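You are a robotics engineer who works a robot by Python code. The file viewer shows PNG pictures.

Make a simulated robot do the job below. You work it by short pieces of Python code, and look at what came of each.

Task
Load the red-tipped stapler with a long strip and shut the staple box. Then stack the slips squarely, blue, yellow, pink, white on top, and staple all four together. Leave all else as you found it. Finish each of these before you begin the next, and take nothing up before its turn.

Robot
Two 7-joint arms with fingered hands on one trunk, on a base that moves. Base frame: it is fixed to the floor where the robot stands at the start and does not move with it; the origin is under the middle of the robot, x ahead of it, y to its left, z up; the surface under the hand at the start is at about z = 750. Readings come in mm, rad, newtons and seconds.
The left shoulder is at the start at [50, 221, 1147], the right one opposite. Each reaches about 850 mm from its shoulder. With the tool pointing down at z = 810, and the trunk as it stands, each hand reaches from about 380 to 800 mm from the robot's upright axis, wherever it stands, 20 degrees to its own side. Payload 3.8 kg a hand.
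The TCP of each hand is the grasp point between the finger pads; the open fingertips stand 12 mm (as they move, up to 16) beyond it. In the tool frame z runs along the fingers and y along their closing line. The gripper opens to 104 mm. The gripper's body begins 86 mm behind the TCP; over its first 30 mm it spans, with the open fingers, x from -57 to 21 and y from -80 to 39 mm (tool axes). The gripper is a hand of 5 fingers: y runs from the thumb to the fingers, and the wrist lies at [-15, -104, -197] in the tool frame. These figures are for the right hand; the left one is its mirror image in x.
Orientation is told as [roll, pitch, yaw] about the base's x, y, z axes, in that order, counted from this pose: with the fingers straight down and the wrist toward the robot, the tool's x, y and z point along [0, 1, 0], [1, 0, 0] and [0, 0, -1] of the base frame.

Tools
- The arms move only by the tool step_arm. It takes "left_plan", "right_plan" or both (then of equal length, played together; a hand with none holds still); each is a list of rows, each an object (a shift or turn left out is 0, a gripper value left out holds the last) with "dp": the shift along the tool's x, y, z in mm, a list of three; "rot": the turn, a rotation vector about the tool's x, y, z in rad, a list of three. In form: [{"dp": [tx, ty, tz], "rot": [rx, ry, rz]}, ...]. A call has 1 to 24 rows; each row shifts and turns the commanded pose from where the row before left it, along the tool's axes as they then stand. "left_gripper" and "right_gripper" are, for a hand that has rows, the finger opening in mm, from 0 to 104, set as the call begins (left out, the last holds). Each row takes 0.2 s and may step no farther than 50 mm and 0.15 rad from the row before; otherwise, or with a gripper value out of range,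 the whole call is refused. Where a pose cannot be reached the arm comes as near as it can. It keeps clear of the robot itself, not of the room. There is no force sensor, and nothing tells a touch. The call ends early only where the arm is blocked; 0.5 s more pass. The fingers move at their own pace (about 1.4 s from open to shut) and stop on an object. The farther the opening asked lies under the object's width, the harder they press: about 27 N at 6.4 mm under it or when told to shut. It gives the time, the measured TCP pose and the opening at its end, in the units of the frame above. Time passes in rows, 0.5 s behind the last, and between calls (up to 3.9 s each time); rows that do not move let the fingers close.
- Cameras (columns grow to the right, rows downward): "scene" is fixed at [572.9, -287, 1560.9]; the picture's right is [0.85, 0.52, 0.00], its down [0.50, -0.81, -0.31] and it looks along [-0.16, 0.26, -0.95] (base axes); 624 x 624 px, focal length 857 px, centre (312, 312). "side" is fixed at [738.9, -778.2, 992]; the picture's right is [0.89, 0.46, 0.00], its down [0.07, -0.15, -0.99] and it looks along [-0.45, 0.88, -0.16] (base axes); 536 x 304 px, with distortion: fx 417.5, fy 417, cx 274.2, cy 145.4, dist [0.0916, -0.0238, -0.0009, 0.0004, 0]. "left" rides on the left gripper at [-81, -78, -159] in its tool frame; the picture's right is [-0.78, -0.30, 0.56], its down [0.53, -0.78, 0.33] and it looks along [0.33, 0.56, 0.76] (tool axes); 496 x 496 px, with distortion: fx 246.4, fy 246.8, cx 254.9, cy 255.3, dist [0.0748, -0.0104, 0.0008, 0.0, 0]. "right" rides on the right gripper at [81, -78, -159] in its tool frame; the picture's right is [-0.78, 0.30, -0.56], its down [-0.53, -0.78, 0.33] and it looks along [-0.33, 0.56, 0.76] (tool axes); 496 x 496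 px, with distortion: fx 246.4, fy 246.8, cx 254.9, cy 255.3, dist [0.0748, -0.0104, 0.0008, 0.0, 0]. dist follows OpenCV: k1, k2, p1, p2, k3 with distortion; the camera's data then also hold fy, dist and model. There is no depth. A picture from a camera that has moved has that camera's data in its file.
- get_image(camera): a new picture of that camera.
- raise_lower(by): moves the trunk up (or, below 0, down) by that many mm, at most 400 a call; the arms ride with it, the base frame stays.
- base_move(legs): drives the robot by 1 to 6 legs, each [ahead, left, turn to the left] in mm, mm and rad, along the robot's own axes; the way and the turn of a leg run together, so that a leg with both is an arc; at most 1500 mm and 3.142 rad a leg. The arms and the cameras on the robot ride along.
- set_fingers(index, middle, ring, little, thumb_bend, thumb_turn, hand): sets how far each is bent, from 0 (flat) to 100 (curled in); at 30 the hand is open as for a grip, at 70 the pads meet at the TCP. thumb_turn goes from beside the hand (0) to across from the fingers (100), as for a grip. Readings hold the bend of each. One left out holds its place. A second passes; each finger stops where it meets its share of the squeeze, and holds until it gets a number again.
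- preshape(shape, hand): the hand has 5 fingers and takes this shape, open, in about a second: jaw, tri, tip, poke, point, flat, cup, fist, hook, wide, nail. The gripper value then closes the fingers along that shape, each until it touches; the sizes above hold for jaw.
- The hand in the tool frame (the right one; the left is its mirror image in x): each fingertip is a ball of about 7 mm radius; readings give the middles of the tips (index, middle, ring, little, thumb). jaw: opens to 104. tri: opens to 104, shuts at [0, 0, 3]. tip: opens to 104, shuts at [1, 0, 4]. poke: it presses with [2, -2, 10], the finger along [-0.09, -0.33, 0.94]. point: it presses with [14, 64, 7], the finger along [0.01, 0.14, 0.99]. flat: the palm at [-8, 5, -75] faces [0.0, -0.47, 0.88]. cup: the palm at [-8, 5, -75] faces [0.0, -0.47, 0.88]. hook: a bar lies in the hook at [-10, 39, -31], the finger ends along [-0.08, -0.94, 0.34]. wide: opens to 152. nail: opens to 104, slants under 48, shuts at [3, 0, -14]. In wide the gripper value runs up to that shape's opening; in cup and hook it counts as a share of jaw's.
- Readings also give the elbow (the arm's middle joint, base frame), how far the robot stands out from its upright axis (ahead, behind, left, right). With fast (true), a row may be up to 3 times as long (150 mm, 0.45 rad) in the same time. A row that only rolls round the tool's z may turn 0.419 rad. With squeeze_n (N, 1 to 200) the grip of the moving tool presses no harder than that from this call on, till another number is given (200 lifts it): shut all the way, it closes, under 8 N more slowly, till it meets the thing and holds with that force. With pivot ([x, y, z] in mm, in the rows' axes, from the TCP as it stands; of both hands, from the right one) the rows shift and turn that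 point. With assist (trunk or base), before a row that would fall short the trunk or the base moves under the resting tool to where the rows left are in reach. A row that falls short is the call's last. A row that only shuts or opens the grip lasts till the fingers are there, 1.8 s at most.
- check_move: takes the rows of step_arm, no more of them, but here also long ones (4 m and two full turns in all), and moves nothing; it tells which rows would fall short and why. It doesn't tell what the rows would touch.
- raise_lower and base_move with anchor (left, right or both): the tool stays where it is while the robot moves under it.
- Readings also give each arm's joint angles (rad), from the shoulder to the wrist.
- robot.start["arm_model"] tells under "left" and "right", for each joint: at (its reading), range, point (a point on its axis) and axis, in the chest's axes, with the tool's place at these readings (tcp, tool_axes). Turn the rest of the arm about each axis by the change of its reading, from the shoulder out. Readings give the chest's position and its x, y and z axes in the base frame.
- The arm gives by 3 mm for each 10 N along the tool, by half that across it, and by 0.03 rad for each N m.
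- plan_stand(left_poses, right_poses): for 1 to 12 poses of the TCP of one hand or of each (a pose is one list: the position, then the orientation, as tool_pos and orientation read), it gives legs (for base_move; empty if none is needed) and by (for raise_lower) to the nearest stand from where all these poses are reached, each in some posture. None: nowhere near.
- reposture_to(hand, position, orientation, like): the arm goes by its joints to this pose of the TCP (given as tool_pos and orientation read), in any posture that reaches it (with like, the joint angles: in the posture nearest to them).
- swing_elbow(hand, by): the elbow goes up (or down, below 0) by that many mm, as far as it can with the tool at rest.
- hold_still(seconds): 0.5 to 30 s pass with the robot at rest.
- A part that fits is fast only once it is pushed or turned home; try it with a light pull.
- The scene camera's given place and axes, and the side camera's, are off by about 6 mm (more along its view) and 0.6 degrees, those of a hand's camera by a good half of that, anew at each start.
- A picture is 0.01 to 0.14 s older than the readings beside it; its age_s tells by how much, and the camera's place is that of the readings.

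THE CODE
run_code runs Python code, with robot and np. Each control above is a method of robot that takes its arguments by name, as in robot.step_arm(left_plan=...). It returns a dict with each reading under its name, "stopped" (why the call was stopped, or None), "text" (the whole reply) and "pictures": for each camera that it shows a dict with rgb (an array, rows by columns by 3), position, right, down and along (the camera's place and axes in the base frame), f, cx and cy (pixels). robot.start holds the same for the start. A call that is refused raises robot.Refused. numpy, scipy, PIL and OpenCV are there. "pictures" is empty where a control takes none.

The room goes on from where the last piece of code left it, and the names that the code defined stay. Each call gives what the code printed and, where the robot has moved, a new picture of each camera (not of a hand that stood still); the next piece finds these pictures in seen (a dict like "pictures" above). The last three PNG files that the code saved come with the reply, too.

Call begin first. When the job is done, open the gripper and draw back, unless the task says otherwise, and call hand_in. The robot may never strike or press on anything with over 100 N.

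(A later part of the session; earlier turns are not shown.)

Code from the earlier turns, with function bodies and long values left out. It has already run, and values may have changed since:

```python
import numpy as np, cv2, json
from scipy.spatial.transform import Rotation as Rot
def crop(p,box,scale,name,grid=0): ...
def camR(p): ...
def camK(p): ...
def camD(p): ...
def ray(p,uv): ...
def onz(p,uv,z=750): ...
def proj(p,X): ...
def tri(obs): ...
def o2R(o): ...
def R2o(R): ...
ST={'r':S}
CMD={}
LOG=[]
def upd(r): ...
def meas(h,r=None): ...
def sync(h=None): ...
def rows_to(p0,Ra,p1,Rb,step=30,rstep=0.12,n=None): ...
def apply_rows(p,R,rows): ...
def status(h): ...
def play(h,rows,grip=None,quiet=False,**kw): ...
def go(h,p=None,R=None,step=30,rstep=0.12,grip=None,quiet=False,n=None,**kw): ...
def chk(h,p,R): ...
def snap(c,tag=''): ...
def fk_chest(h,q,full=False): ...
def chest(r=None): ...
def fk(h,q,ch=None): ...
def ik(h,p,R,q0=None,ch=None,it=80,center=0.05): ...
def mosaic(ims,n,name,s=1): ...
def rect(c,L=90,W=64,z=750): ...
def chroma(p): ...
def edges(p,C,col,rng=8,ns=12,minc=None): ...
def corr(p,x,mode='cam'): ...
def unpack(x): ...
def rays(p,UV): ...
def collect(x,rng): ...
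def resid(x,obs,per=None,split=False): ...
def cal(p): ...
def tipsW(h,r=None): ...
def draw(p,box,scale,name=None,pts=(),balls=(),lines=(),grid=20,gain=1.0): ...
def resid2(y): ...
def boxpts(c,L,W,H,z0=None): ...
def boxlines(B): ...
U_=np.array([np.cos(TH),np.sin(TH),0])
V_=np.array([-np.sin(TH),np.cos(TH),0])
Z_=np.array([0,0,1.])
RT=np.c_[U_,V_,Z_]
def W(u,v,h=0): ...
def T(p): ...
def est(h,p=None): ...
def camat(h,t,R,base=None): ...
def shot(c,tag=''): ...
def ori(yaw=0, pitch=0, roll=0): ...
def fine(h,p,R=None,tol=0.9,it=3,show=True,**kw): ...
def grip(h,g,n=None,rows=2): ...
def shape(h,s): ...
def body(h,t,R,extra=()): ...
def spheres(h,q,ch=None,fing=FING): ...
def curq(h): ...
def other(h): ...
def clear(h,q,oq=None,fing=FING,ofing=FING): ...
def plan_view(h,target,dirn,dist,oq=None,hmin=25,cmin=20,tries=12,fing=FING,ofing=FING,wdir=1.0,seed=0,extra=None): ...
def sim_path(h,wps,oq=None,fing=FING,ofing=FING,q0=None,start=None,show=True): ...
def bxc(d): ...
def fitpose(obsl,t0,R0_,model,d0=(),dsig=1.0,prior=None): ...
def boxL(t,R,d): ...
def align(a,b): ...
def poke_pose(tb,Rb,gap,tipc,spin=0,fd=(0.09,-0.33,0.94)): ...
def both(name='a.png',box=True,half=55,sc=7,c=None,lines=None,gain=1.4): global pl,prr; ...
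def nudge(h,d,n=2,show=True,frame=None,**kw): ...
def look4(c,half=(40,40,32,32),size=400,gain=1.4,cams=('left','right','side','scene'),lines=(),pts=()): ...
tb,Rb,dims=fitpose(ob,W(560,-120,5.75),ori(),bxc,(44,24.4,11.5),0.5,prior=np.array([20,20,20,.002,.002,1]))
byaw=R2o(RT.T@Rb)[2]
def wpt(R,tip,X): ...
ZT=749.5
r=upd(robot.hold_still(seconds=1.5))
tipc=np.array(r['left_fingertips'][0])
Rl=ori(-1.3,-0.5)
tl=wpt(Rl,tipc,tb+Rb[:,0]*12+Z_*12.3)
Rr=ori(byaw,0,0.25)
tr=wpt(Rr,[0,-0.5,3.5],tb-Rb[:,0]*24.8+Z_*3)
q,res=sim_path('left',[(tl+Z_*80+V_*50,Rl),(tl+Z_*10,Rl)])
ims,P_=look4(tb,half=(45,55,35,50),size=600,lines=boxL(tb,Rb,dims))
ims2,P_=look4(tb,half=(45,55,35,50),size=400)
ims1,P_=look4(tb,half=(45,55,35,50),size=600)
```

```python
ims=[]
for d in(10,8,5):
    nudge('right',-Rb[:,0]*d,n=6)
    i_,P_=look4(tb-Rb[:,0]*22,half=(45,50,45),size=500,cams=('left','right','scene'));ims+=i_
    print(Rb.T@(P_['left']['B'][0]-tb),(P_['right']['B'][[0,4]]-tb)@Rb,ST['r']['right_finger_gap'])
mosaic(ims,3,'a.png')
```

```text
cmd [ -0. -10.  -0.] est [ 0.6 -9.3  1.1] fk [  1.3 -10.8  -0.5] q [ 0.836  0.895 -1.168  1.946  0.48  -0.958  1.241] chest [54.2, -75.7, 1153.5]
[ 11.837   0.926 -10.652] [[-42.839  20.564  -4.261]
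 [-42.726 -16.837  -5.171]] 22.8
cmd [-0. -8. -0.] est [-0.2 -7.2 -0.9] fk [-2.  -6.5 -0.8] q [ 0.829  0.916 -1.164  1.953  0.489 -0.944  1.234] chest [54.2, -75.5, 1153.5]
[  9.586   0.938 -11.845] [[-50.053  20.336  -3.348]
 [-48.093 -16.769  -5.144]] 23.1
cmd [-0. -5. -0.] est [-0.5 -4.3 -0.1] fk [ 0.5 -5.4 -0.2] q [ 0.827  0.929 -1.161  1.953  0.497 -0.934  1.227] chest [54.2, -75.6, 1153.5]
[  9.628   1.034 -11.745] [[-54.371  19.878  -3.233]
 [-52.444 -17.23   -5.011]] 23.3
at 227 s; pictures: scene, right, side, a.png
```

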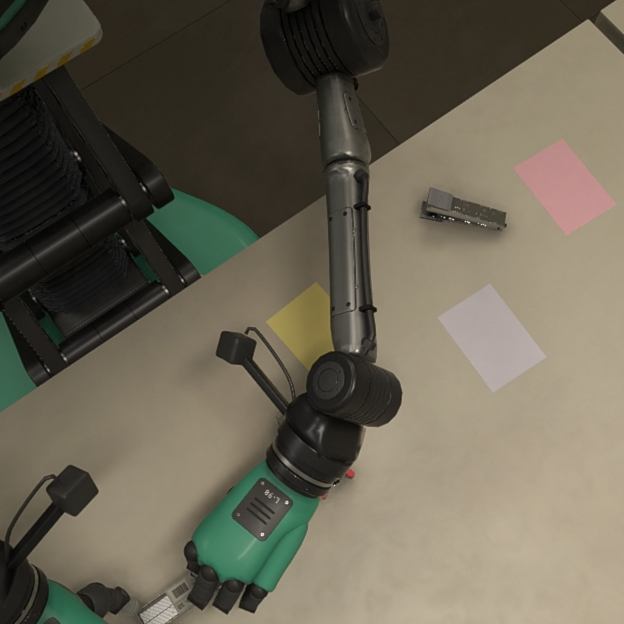

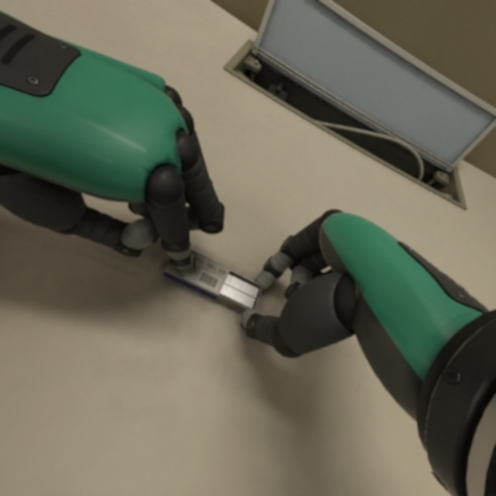

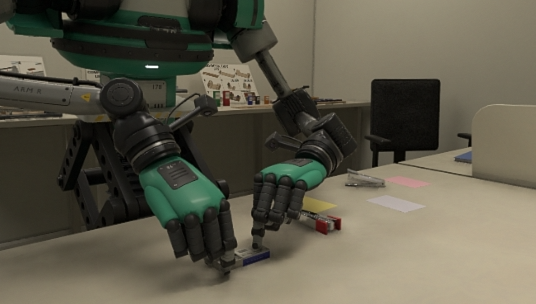

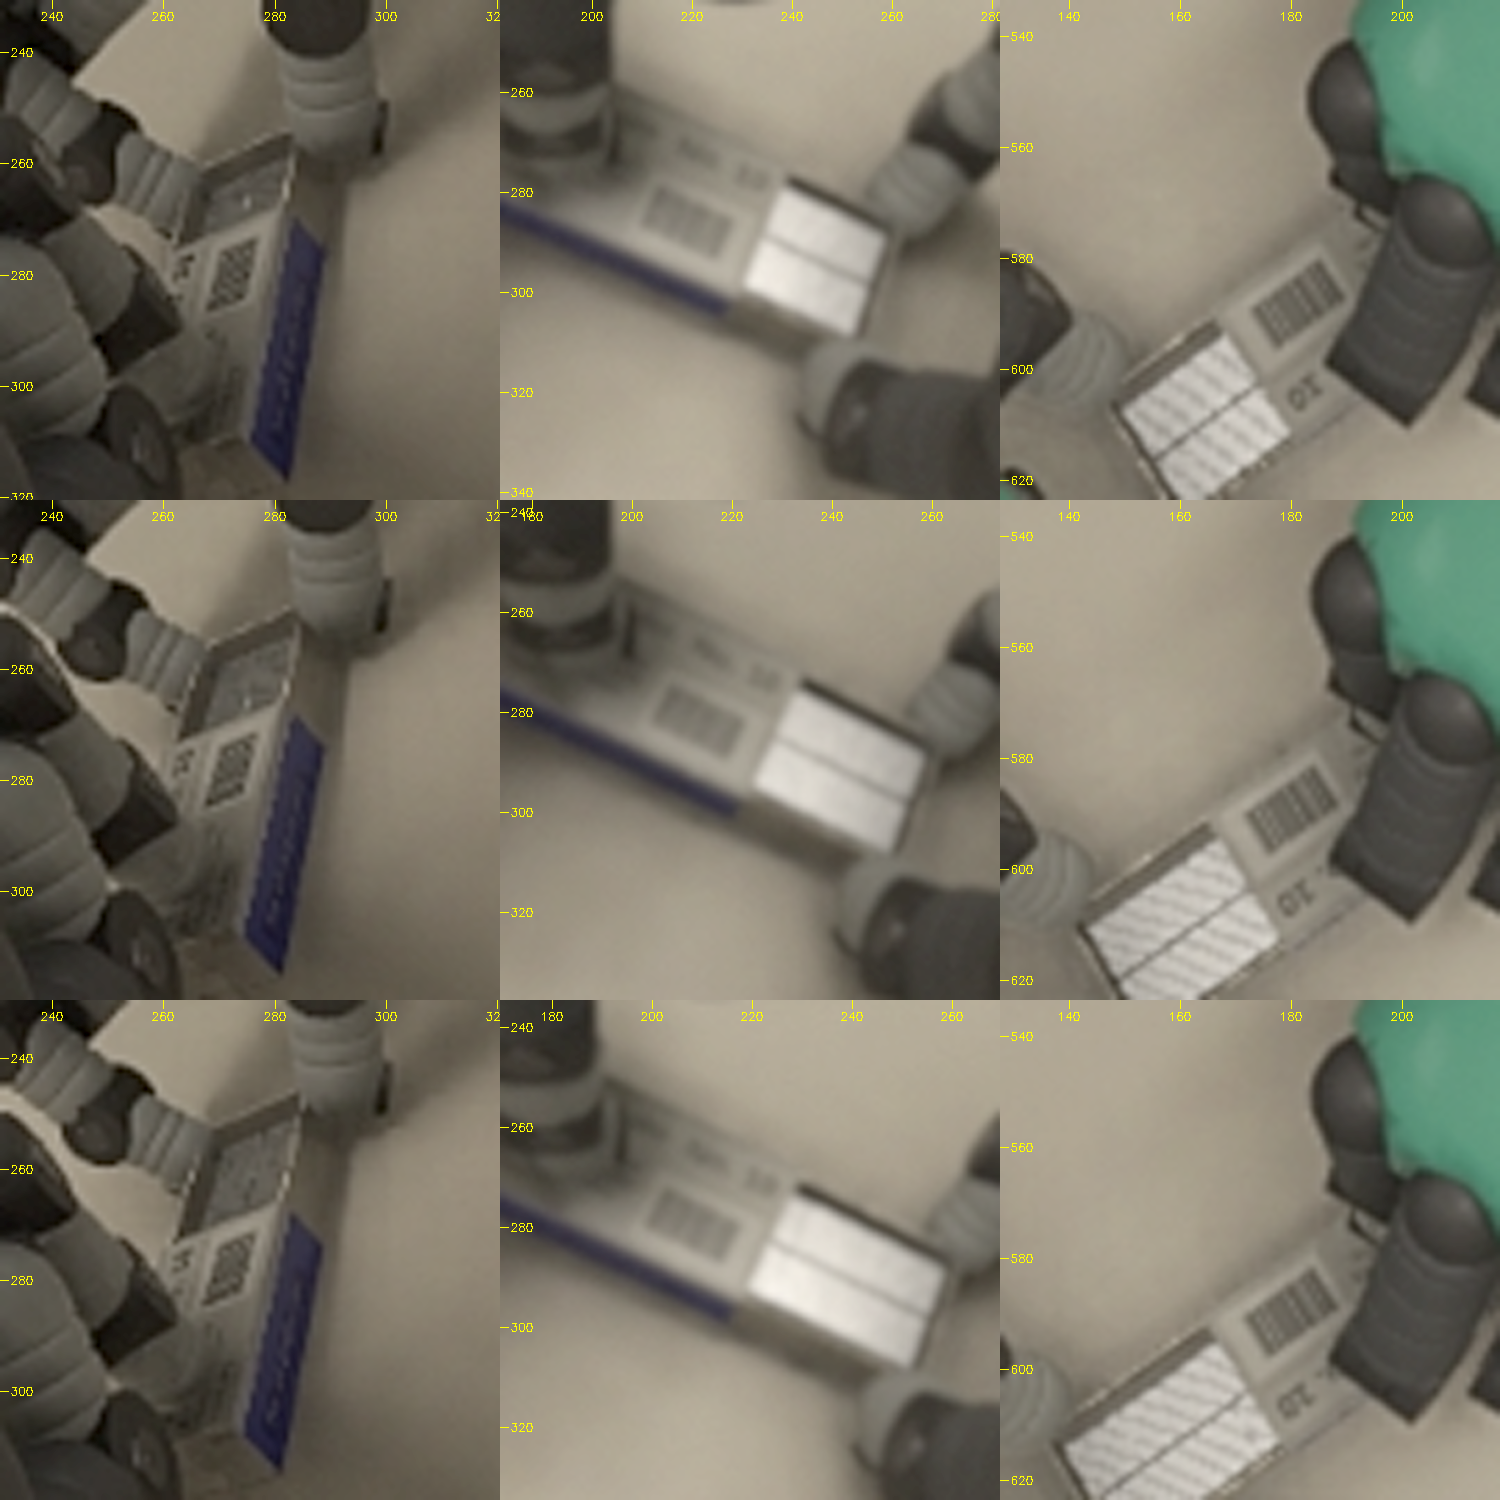

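```python
def bx(p,uv,h): return Rb.T@(onz(p,uv,ZT+h)-tb)
R_=P_['right'];print(bx(R_,(229,271.5),11.5),bx(R_,(218,293),11.5),bx(R_,(260,287),10.5),bx(R_,(253,311),10.5))
nudge('right',-Rb[:,0]*5,n=6)
ims,P_=look4(tb-Rb[:,0]*30,half=(40,42,45),size=600,cams=('left','right','scene'),gain=1.0);mosaic(ims,3,'a.png')
print(Rb.T@(P_['left']['B'][0]-tb),(P_['right']['B'][[0,4]]-tb)@Rb,ST['r']['right_finger_gap'])
```

```text
[-23.916  11.626  -5.67 ] [-22.798  -9.123  -5.669] [-52.844  11.496  -4.672] [-53.607 -10.162  -4.671]
cmd [-0. -5. -0.] est [-0.3 -4.4 -0.2] fk [ 0.  -4.   0.7] q [ 0.824  0.941 -1.157  1.957  0.501 -0.927  1.225] chest [54.3, -75.6, 1153.5]
[  9.435   1.109 -11.802] [[-58.812  19.564  -3.072]
 [-57.893 -15.341  -4.809]] 23.4
at 228 s; pictures: scene, right, side, a.png
```

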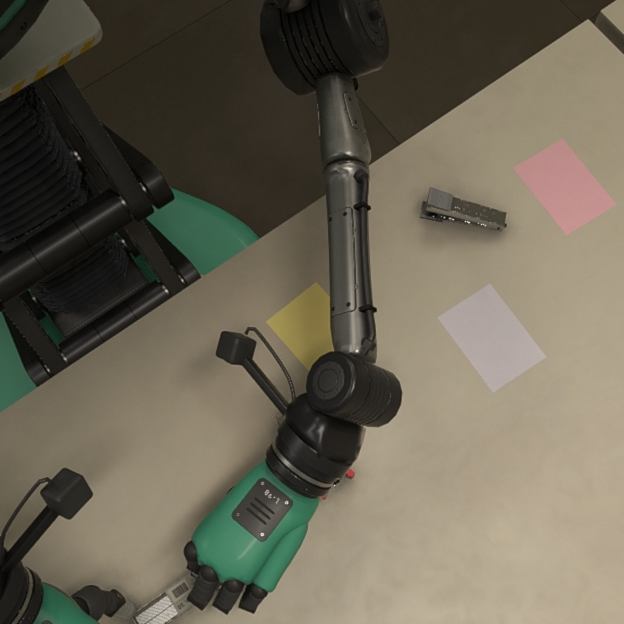

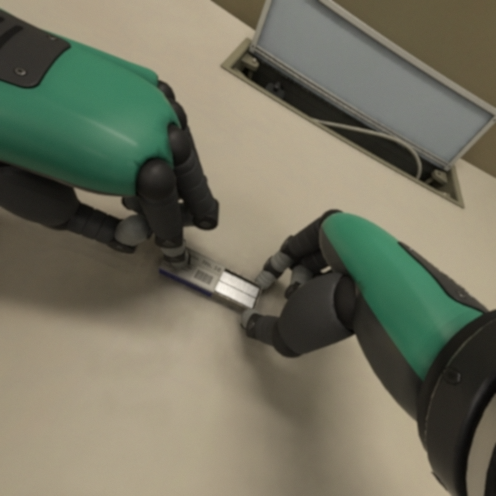

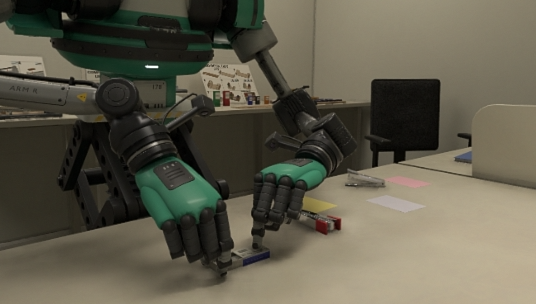

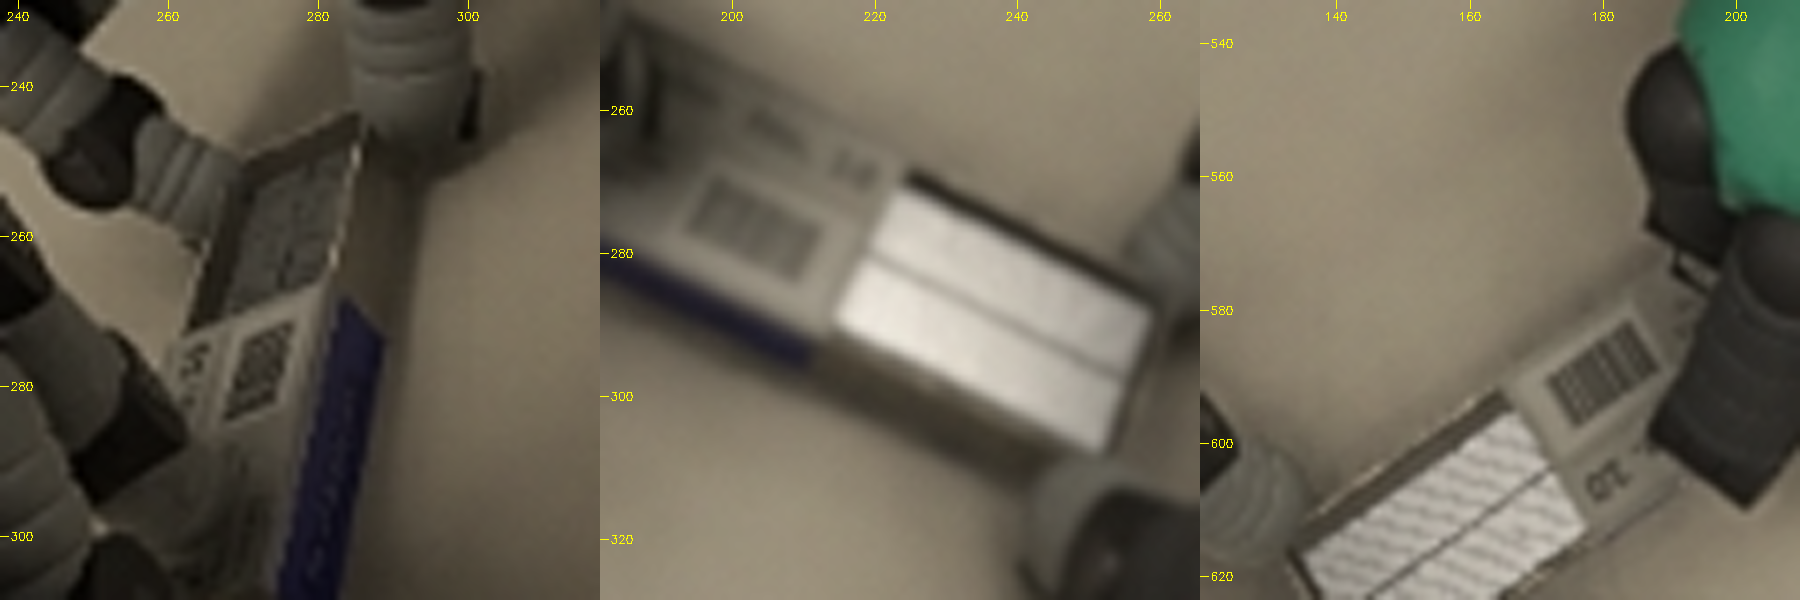

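```python
grip('right',38,rows=5)
go('right',CMD['right'][0]+Z_*40,step=10,quiet=True)
go('left',CMD['left'][0]+Z_*30,step=8,quiet=True)
go('right',W(520,-330,130),ori(0,0,0.3),quiet=True)
go('left',CMD['left'][0]+Z_*60+V_*30,quiet=True)
shape('left','tip');grip('left',12,200)
tgt=tb-Rb[:,0]*40
OBS=np.array([np.r_[W(u,26,10),22] for u in(500,540,580)])
for d in [(0,-0.35,1),(0.5,-0.2,1),(-0.5,-0.3,1)]:
    tl,Rl,ql=plan_view('left',tgt,RT@np.array(d),120,hmin=20,cmin=25,tries=6,extra=OBS,wdir=0.5)
```

```text
right gap 38.8 tips [[0.3, 26.7, 4.1], [-8.8, -4.3, -47.4], [-25.0, -7.4, -55.3], [-36.0, -8.0, -61.8], [0.2, -26.9, 2.7]] bend [55.0, 93.0, 95.0, 96.0, 54.0, 100.0]
left gap 10.5 tips [[-0.3, 12.2, 3.5], [9.2, -3.6, -46.7], [24.6, -6.8, -55.2], [36.5, -8.0, -61.9], [0.0, -13.4, 3.8]] bend [66.0, 93.0, 95.0, 96.0, 66.0, 100.0]
view cost 2.13 tcp [ 676.091 -192.303   32.229] ori [ 0.249 -0.292 -0.896] dist 140 ang 0.43 ab [0.69 0.68] clear 114 h 20 q [ 0.95  0.04 -1.1   1.17  0.35 -0.67  0.16]
view cost 4.77 tcp [ 688.784 -203.716   32.274] ori [ 0.609  0.305 -1.763] dist 135 ang 0.76 ab [ 0.69 -0.39] clear 102 h 20 q [ 1.25 -0.15 -1.32  0.77  1.03 -0.82 -1.16]
view cost 0.29 tcp [ 676.087 -199.739   32.54 ] ori [ 0.445 -0.293 -1.012] dist 126 ang 0.12 ab [0.69 0.68] clear 109 h 20 q [ 0.89  0.01 -1.08  1.19  0.15 -0.65  0.1 ]
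at 239 s; pictures: scene, right, left, side
```

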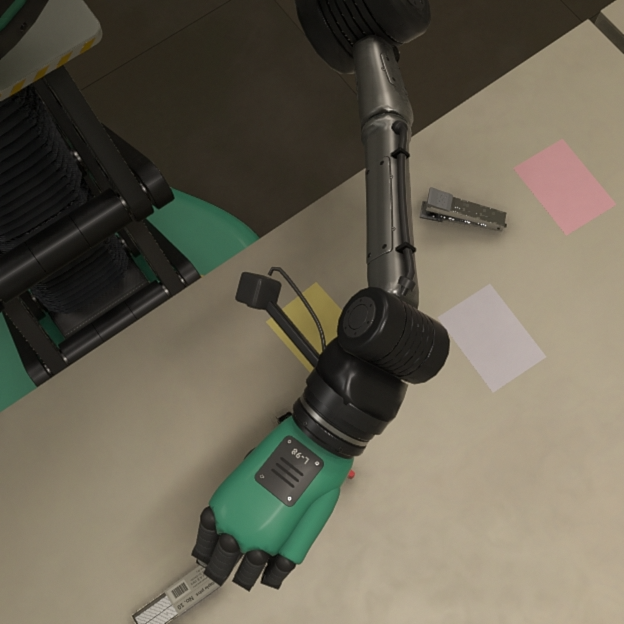

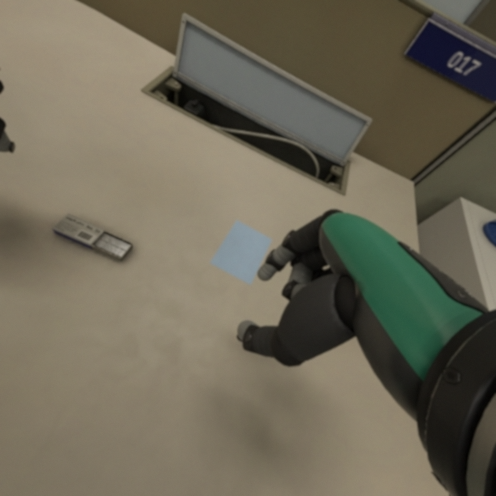

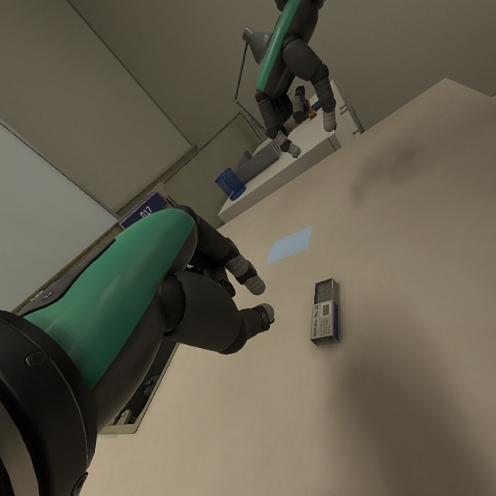

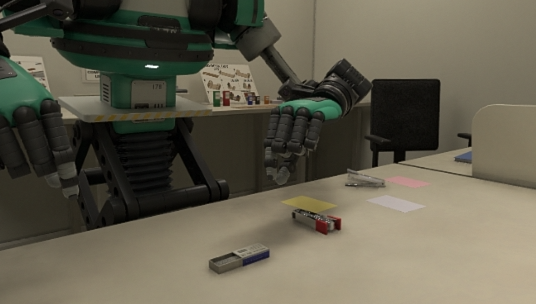

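```python
go('right',W(480,-380,150),ori(0,0,0.2),quiet=True)
q,res=sim_path('left',[(tl+Z_*60,Rl),(tl,Rl)]);print(chk('left',tl,Rl)[:60])
go('left',tl+Z_*60,Rl,quiet=True);go('left',tl,step=12)
p1=shot('left');uv=proj(p1,tgt);a=draw(p1,(uv[0]-90,uv[1]-90,uv[0]+90,uv[1]+90),6,'a.png',gain=1.2,grid=10)
go('left',tl+Z_*5+V_*-25+U_*-20,Rl@Rot.from_rotvec([0,0,0]).as_matrix(),step=12)
p2=shot('left');uv=proj(p2,tgt);a=draw(p2,(uv[0]-90,uv[1]-90,uv[0]+90,uv[1]+90),6,'b.png',gain=1.2,grid=10)
print(Rb.T@(p1['position']-tgt),Rb.T@(p2['position']-tgt))
```

```text
leg: ikerr 0.0 0.000 margin 0.40 clear 156 h 80 [ 0.89 -0.01 -0.96  1.31  0.19 -0.81 -0.03]
  leg: ikerr 0.0 0.000 margin 0.39 clear 155 h 20 [ 0.86 -0.01 -1.03  1.18  0.14 -0.65  0.04]
every row is in reach
left fingertips at the last pose, as n
left t 243.5 pos [ 547.  -442.   782.4] ori [ 0.447 -0.292 -1.406] err [-0.848  1.679  0.36 ] [ 0.001 -0.002  0.   ] gap 10.5 q [ 0.81 -0.03 -0.96  1.2   0.12 -0.67 -0.03] stop None
left t 244.6 pos [ 519.3 -458.2  787.3] ori [ 0.447 -0.294 -1.406] err [-0.492  0.901  0.26 ] [-0.001 -0.002  0.   ] gap 10.5 q [ 0.84 -0.04 -1.06  1.22  0.06 -0.71  0.11] stop None
[ -21.596  -66.458 -106.45 ] [ -47.519  -85.592 -111.383]
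at 245 s; pictures: scene, right, left, side, a.png, b.png
```

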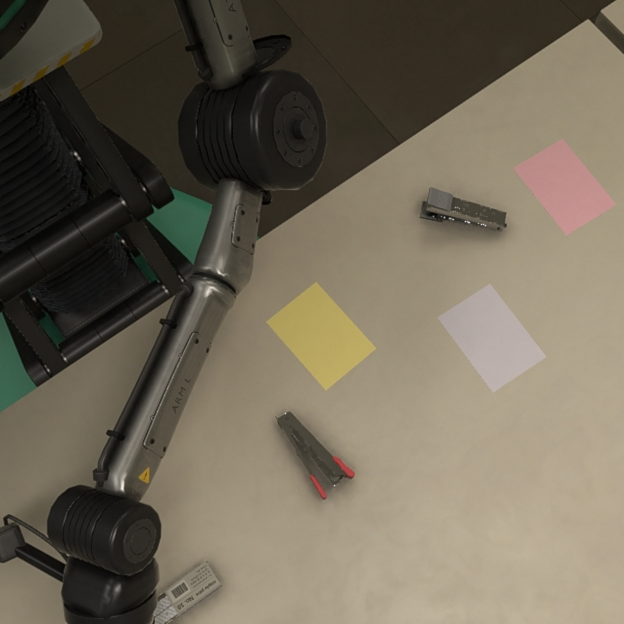

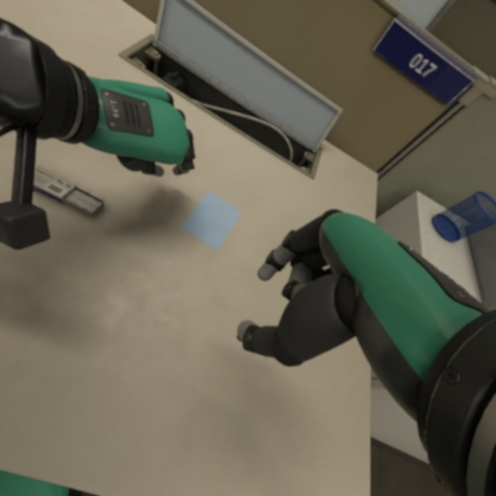

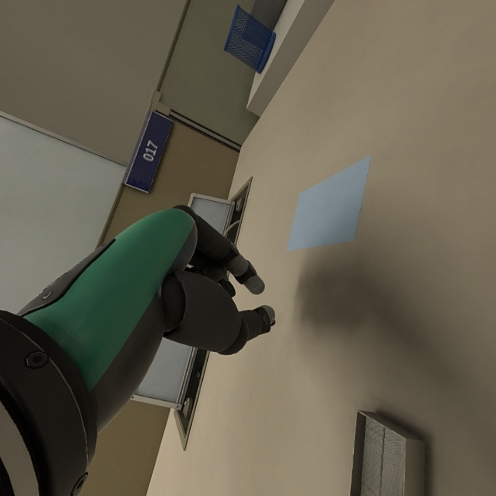

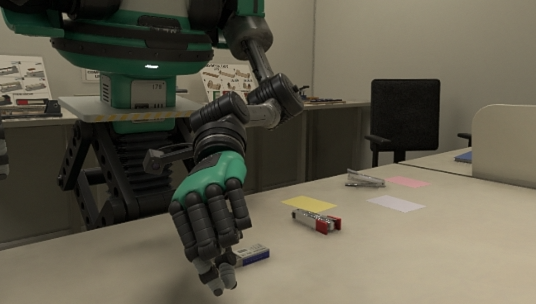

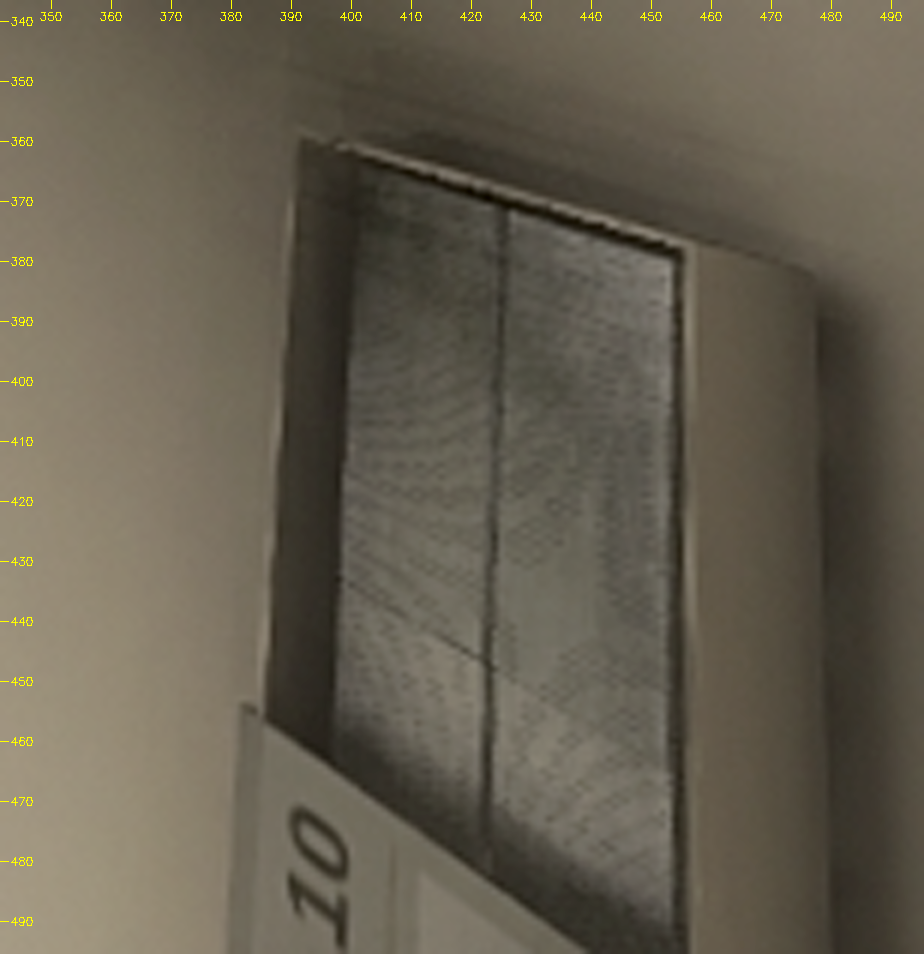

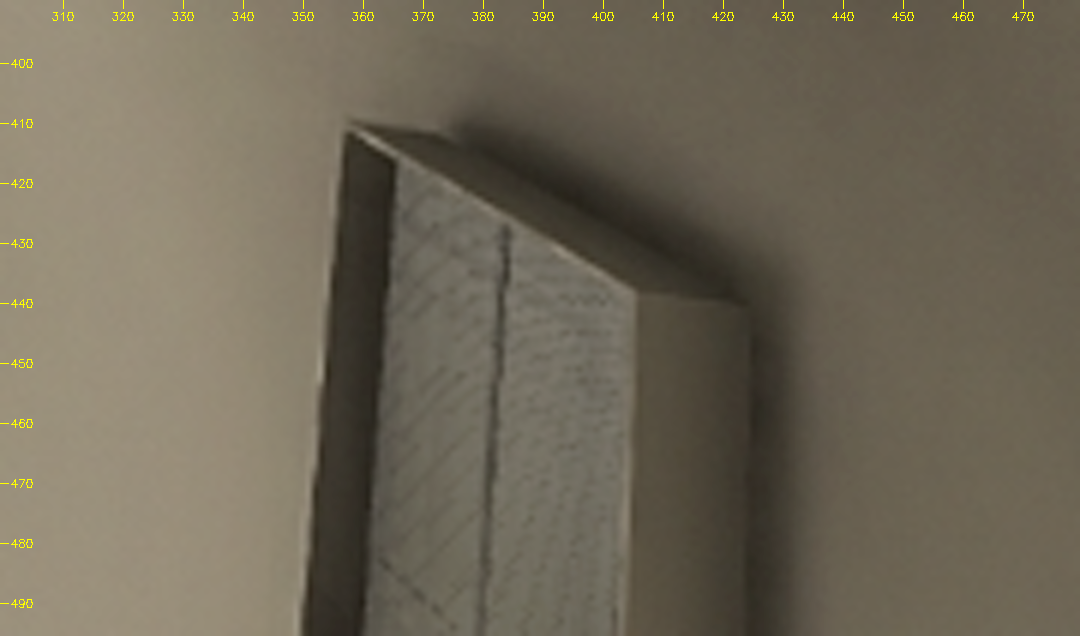

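```python
def tb_(obs):
    X,e=tri(obs);return (Rb.T@(X-tb)).round(1)[:2],round(X[2]-ZT,1),e
print('tray top far',tb_([(p1,(390.5,358.5)),(p2,(356.8,409.5))]))
print('tray top near',tb_([(p1,(457,377.5)),(p2,(405.5,438))]))
print('tray bot near',tb_([(p1,(477.5,382)),(p2,(424.5,440))]))
print('break',tb_([(p1,(398.3,432.7)),(p2,(361,481.5))]))
for h in(10.3,):
    print('rim',bx(p1,(390.5,358.5),h),bx(p1,(457,377.5),h),bx(p1,(381,453),11.5),bx(p1,(439,495),11.5))
print('bot',bx(p1,(477.5,382),0.5),bx(p2,(424.5,440),0.5))
for h in(5,6,7,8):
    print(h,'far edge',bx(p1,(400,400),h)[1].round(1),bx(p2,(363.5,445),h)[1].round(1),'gap',bx(p1,(424.3,400),h)[1].round(1),bx(p2,(383,445),h)[1].round(1),'near',bx(p1,(453.3,400),h)[1].round(1),'end',bx(p1,(425,371),h)[0].round(1),'break',bx(p1,(410,440),h)[0].round(1),bx(p2,(368,487),h)[0].round(1))
sc=shot('scene')
go('left',CMD['left'][0]+Z_*3+V_*60+U_*30,step=12);p3=shot('left');uv=proj(p3,tgt);draw(p3,(uv[0]-90,uv[1]-90,uv[0]+90,uv[1]+90),6,'a.png',gain=1.2,grid=10)
print(Rb.T@(p3['position']-tgt))
```

```text
tray top far (array([-59.2,  12.1]), np.float64(12.0), [0.3, 0.3])
tray top near (array([-59. , -11.7]), np.float64(13.1), [0.4, 0.4])
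tray bot near (array([-59., -12.]), np.float64(3.2), [0.4, 0.4])
break (array([-34.3,   8.7]), np.float64(10.8), [0.3, 0.3])
rim [-58.997  13.091  -4.473] [-58.684 -10.538  -4.472] [-24.71   14.652  -5.67 ] [-24.126  -5.348  -5.669]
bot [-58.766 -11.015   5.328] [-58.54   -9.814   5.328]
5 far edge 12.3 14.0 gap 3.0 4.2 near -6.4 end -57.7 break -32.4 -31.7
6 far edge 11.6 13.1 gap 2.4 3.4 near -6.9 end -57.7 break -32.6 -32.2
7 far edge 10.9 12.2 gap 1.7 2.6 near -7.5 end -57.8 break -32.9 -32.7
8 far edge 10.1 11.3 gap 1.1 1.8 near -8.1 end -57.8 break -33.2 -33.2
left t 246.3 pos [ 570.1 -413.3  789.6] ori [ 0.447 -0.294 -1.406] err [-0.403  1.887 -0.44 ] [-0.001 -0.002  0.   ] gap 10.5 q [ 0.88  0.11 -1.05  1.28  0.23 -0.66  0.04] stop None
[  12.441  -55.549 -113.231]
at 246 s; pictures: scene, left, side, a.png
```

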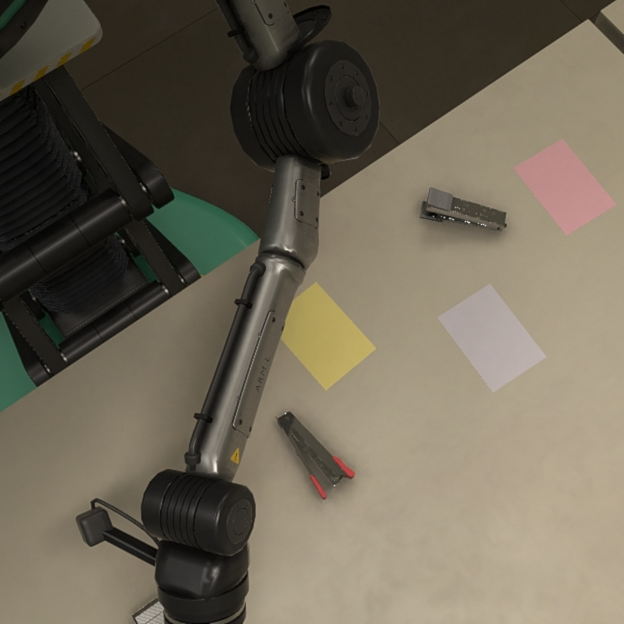

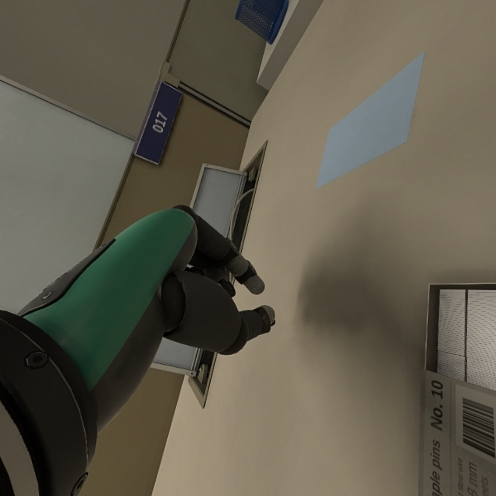

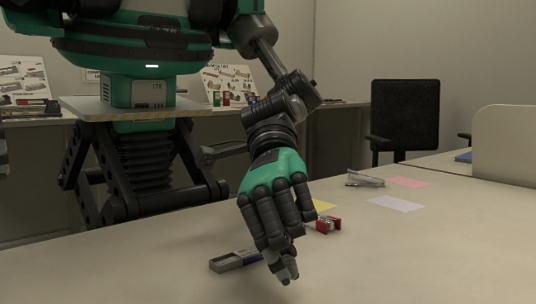

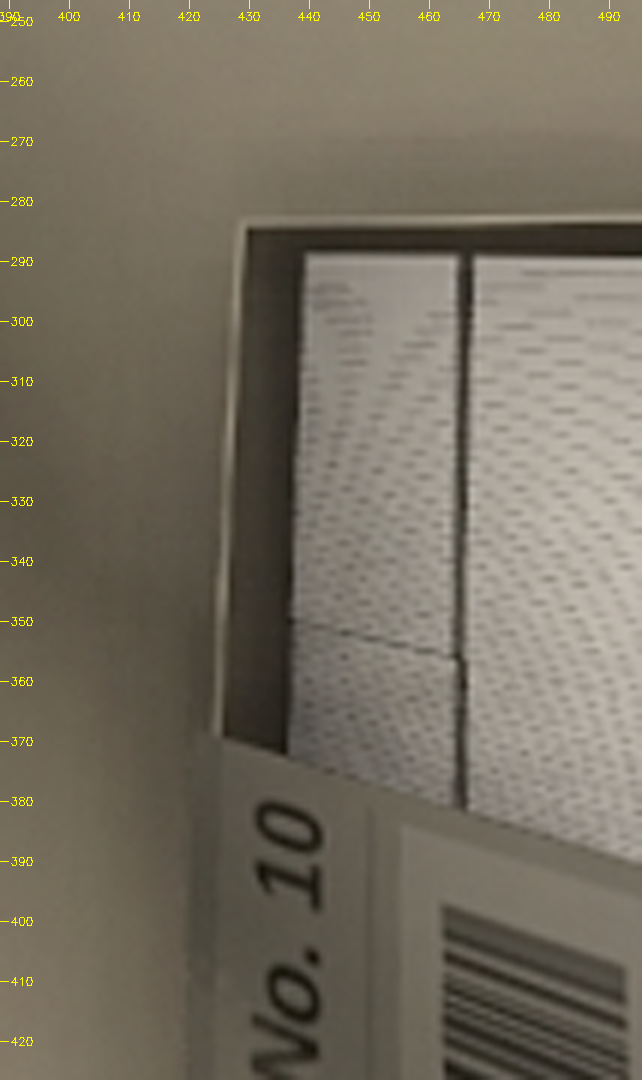

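```python
go('left',CMD['left'][0]+Z_*70,step=15,quiet=True)
SC=W(540,26,10)
OBS=np.array([np.r_[W(u,26,10),22] for u in(500,540,580)]+[np.r_[W(565,v,5),18] for v in(-110,-140,-170)]+[np.r_[W(u,v,15),30] for u,v in((400,250),(440,290))])
print('grey stapler',T(onz(cal(LOG[19]),(425,205),ZT+15)),T(onz(cal(LOG[19]),(505,220),ZT+15)))
views=[]
for d in [(-0.3,-0.2,1),(-0.2,0.7,0.8),(0.8,0.2,0.7),(-0.3,-0.8,0.7)]:
    views.append(plan_view('left',SC,RT@np.array(d),130,hmin=22,cmin=25,tries=8,extra=OBS,wdir=0.6))
```

```text
grey stapler [401.02  273.549  15.   ] [461.813 328.029  15.   ]
view cost 0.03 tcp [641.225  95.178  34.63 ] ori [ 0.692  0.476 -0.735] dist 130 ang 0.00 ab [ 0.62 -0.31] clear 50 h 22 q [ 1.28  0.5  -1.52  1.53  0.59 -1.35  0.05]
view cost 1.23 tcp [653.549  88.107  34.103] ori [ 0.506 -0.309 -1.052] dist 140 ang 0.31 ab [ 0.69 -0.36] clear 61 h 22 q [ 0.79  0.88 -1.07  1.72  0.61 -0.36 -0.12]
view cost 0.89 tcp [478.267 120.633  43.893] ori [0.957 0.77  1.292] dist 143 ang 0.18 ab [ 0.7 -0.1] clear 65 h 22 q [ 1.51  0.44 -1.86  1.16  1.75 -1.86  1.37]
view cost 0.04 tcp [645.019  58.337  51.887] ori [ 1.222  0.786 -0.444] dist 130 ang 0.00 ab [ 0.64 -0.15] clear 46 h 22 q [ 1.26  0.09 -1.59  1.13  0.34 -1.68 -0.16]
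at 248 s; pictures: scene, left, side
```

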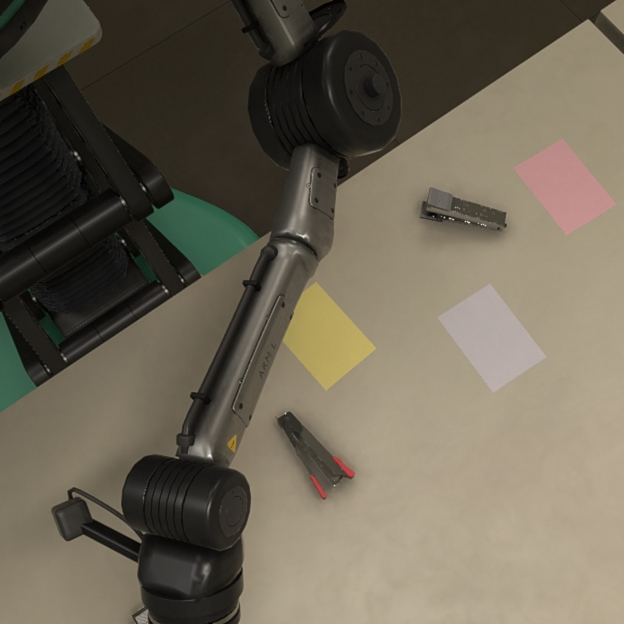

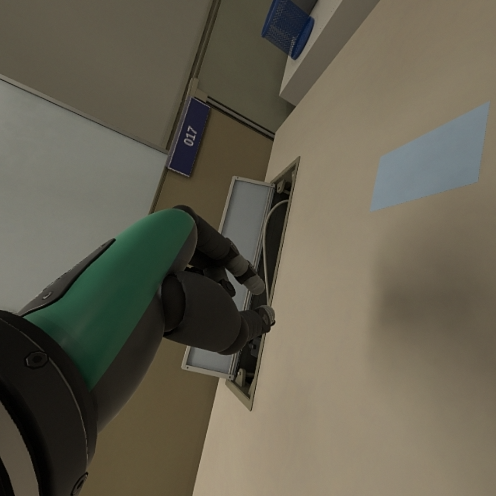

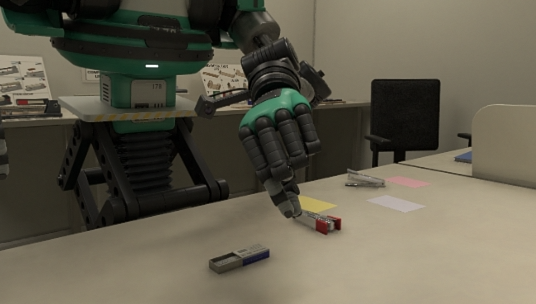

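```python
def safe_go(h,t,R,up=60,**kw):
    p0,Ra=CMD[h];zt=max(p0[2],t[2]+up)
    wps=[(np.r_[p0[:2],max(p0[2],min(zt,p0[2]+up))],Ra),(np.r_[t[:2],t[2]+up],R),(t,R)]
    q,res=sim_path(h,wps,show=False)
    print('path ikerr %.1f margin %.2f clear %.0f h %.0f'%(res[:,0].max(),res[:,2].min(),res[:,3].min(),res[:,4].min()))
    assert res[:,0].max()<3 and res[:,3].min()>8
    for i,(p,R_) in enumerate(wps):
        if np.linalg.norm(p-CMD[h][0])>0.5 or i==1:
            r=go(h,p,R_,quiet=True,step=25 if i<2 else 12,rstep=0.11)
            if r['stopped'] or np.linalg.norm(meas(h)[0]-p)>10: status(h);raise RuntimeError('short')
SV=[]
for k,nm in zip((0,1,3),'abc'):
    t,R,_=views[k];safe_go('left',t+Z_*5,R);p=shot('left');SV.append(p)
    uv=proj(p,SC);draw(p,(uv[0]-130,uv[1]-150,uv[0]+130,uv[1]+150),4,nm+'.png',gain=1.5)
```

```text
path ikerr 0.0 margin 0.46 clear 190 h 27
path ikerr 0.0 margin 0.43 clear 301 h 27
path ikerr 0.0 margin 0.17 clear 208 h 27
at 262 s; pictures: scene, left, side, a.png, b.png, c.png
```

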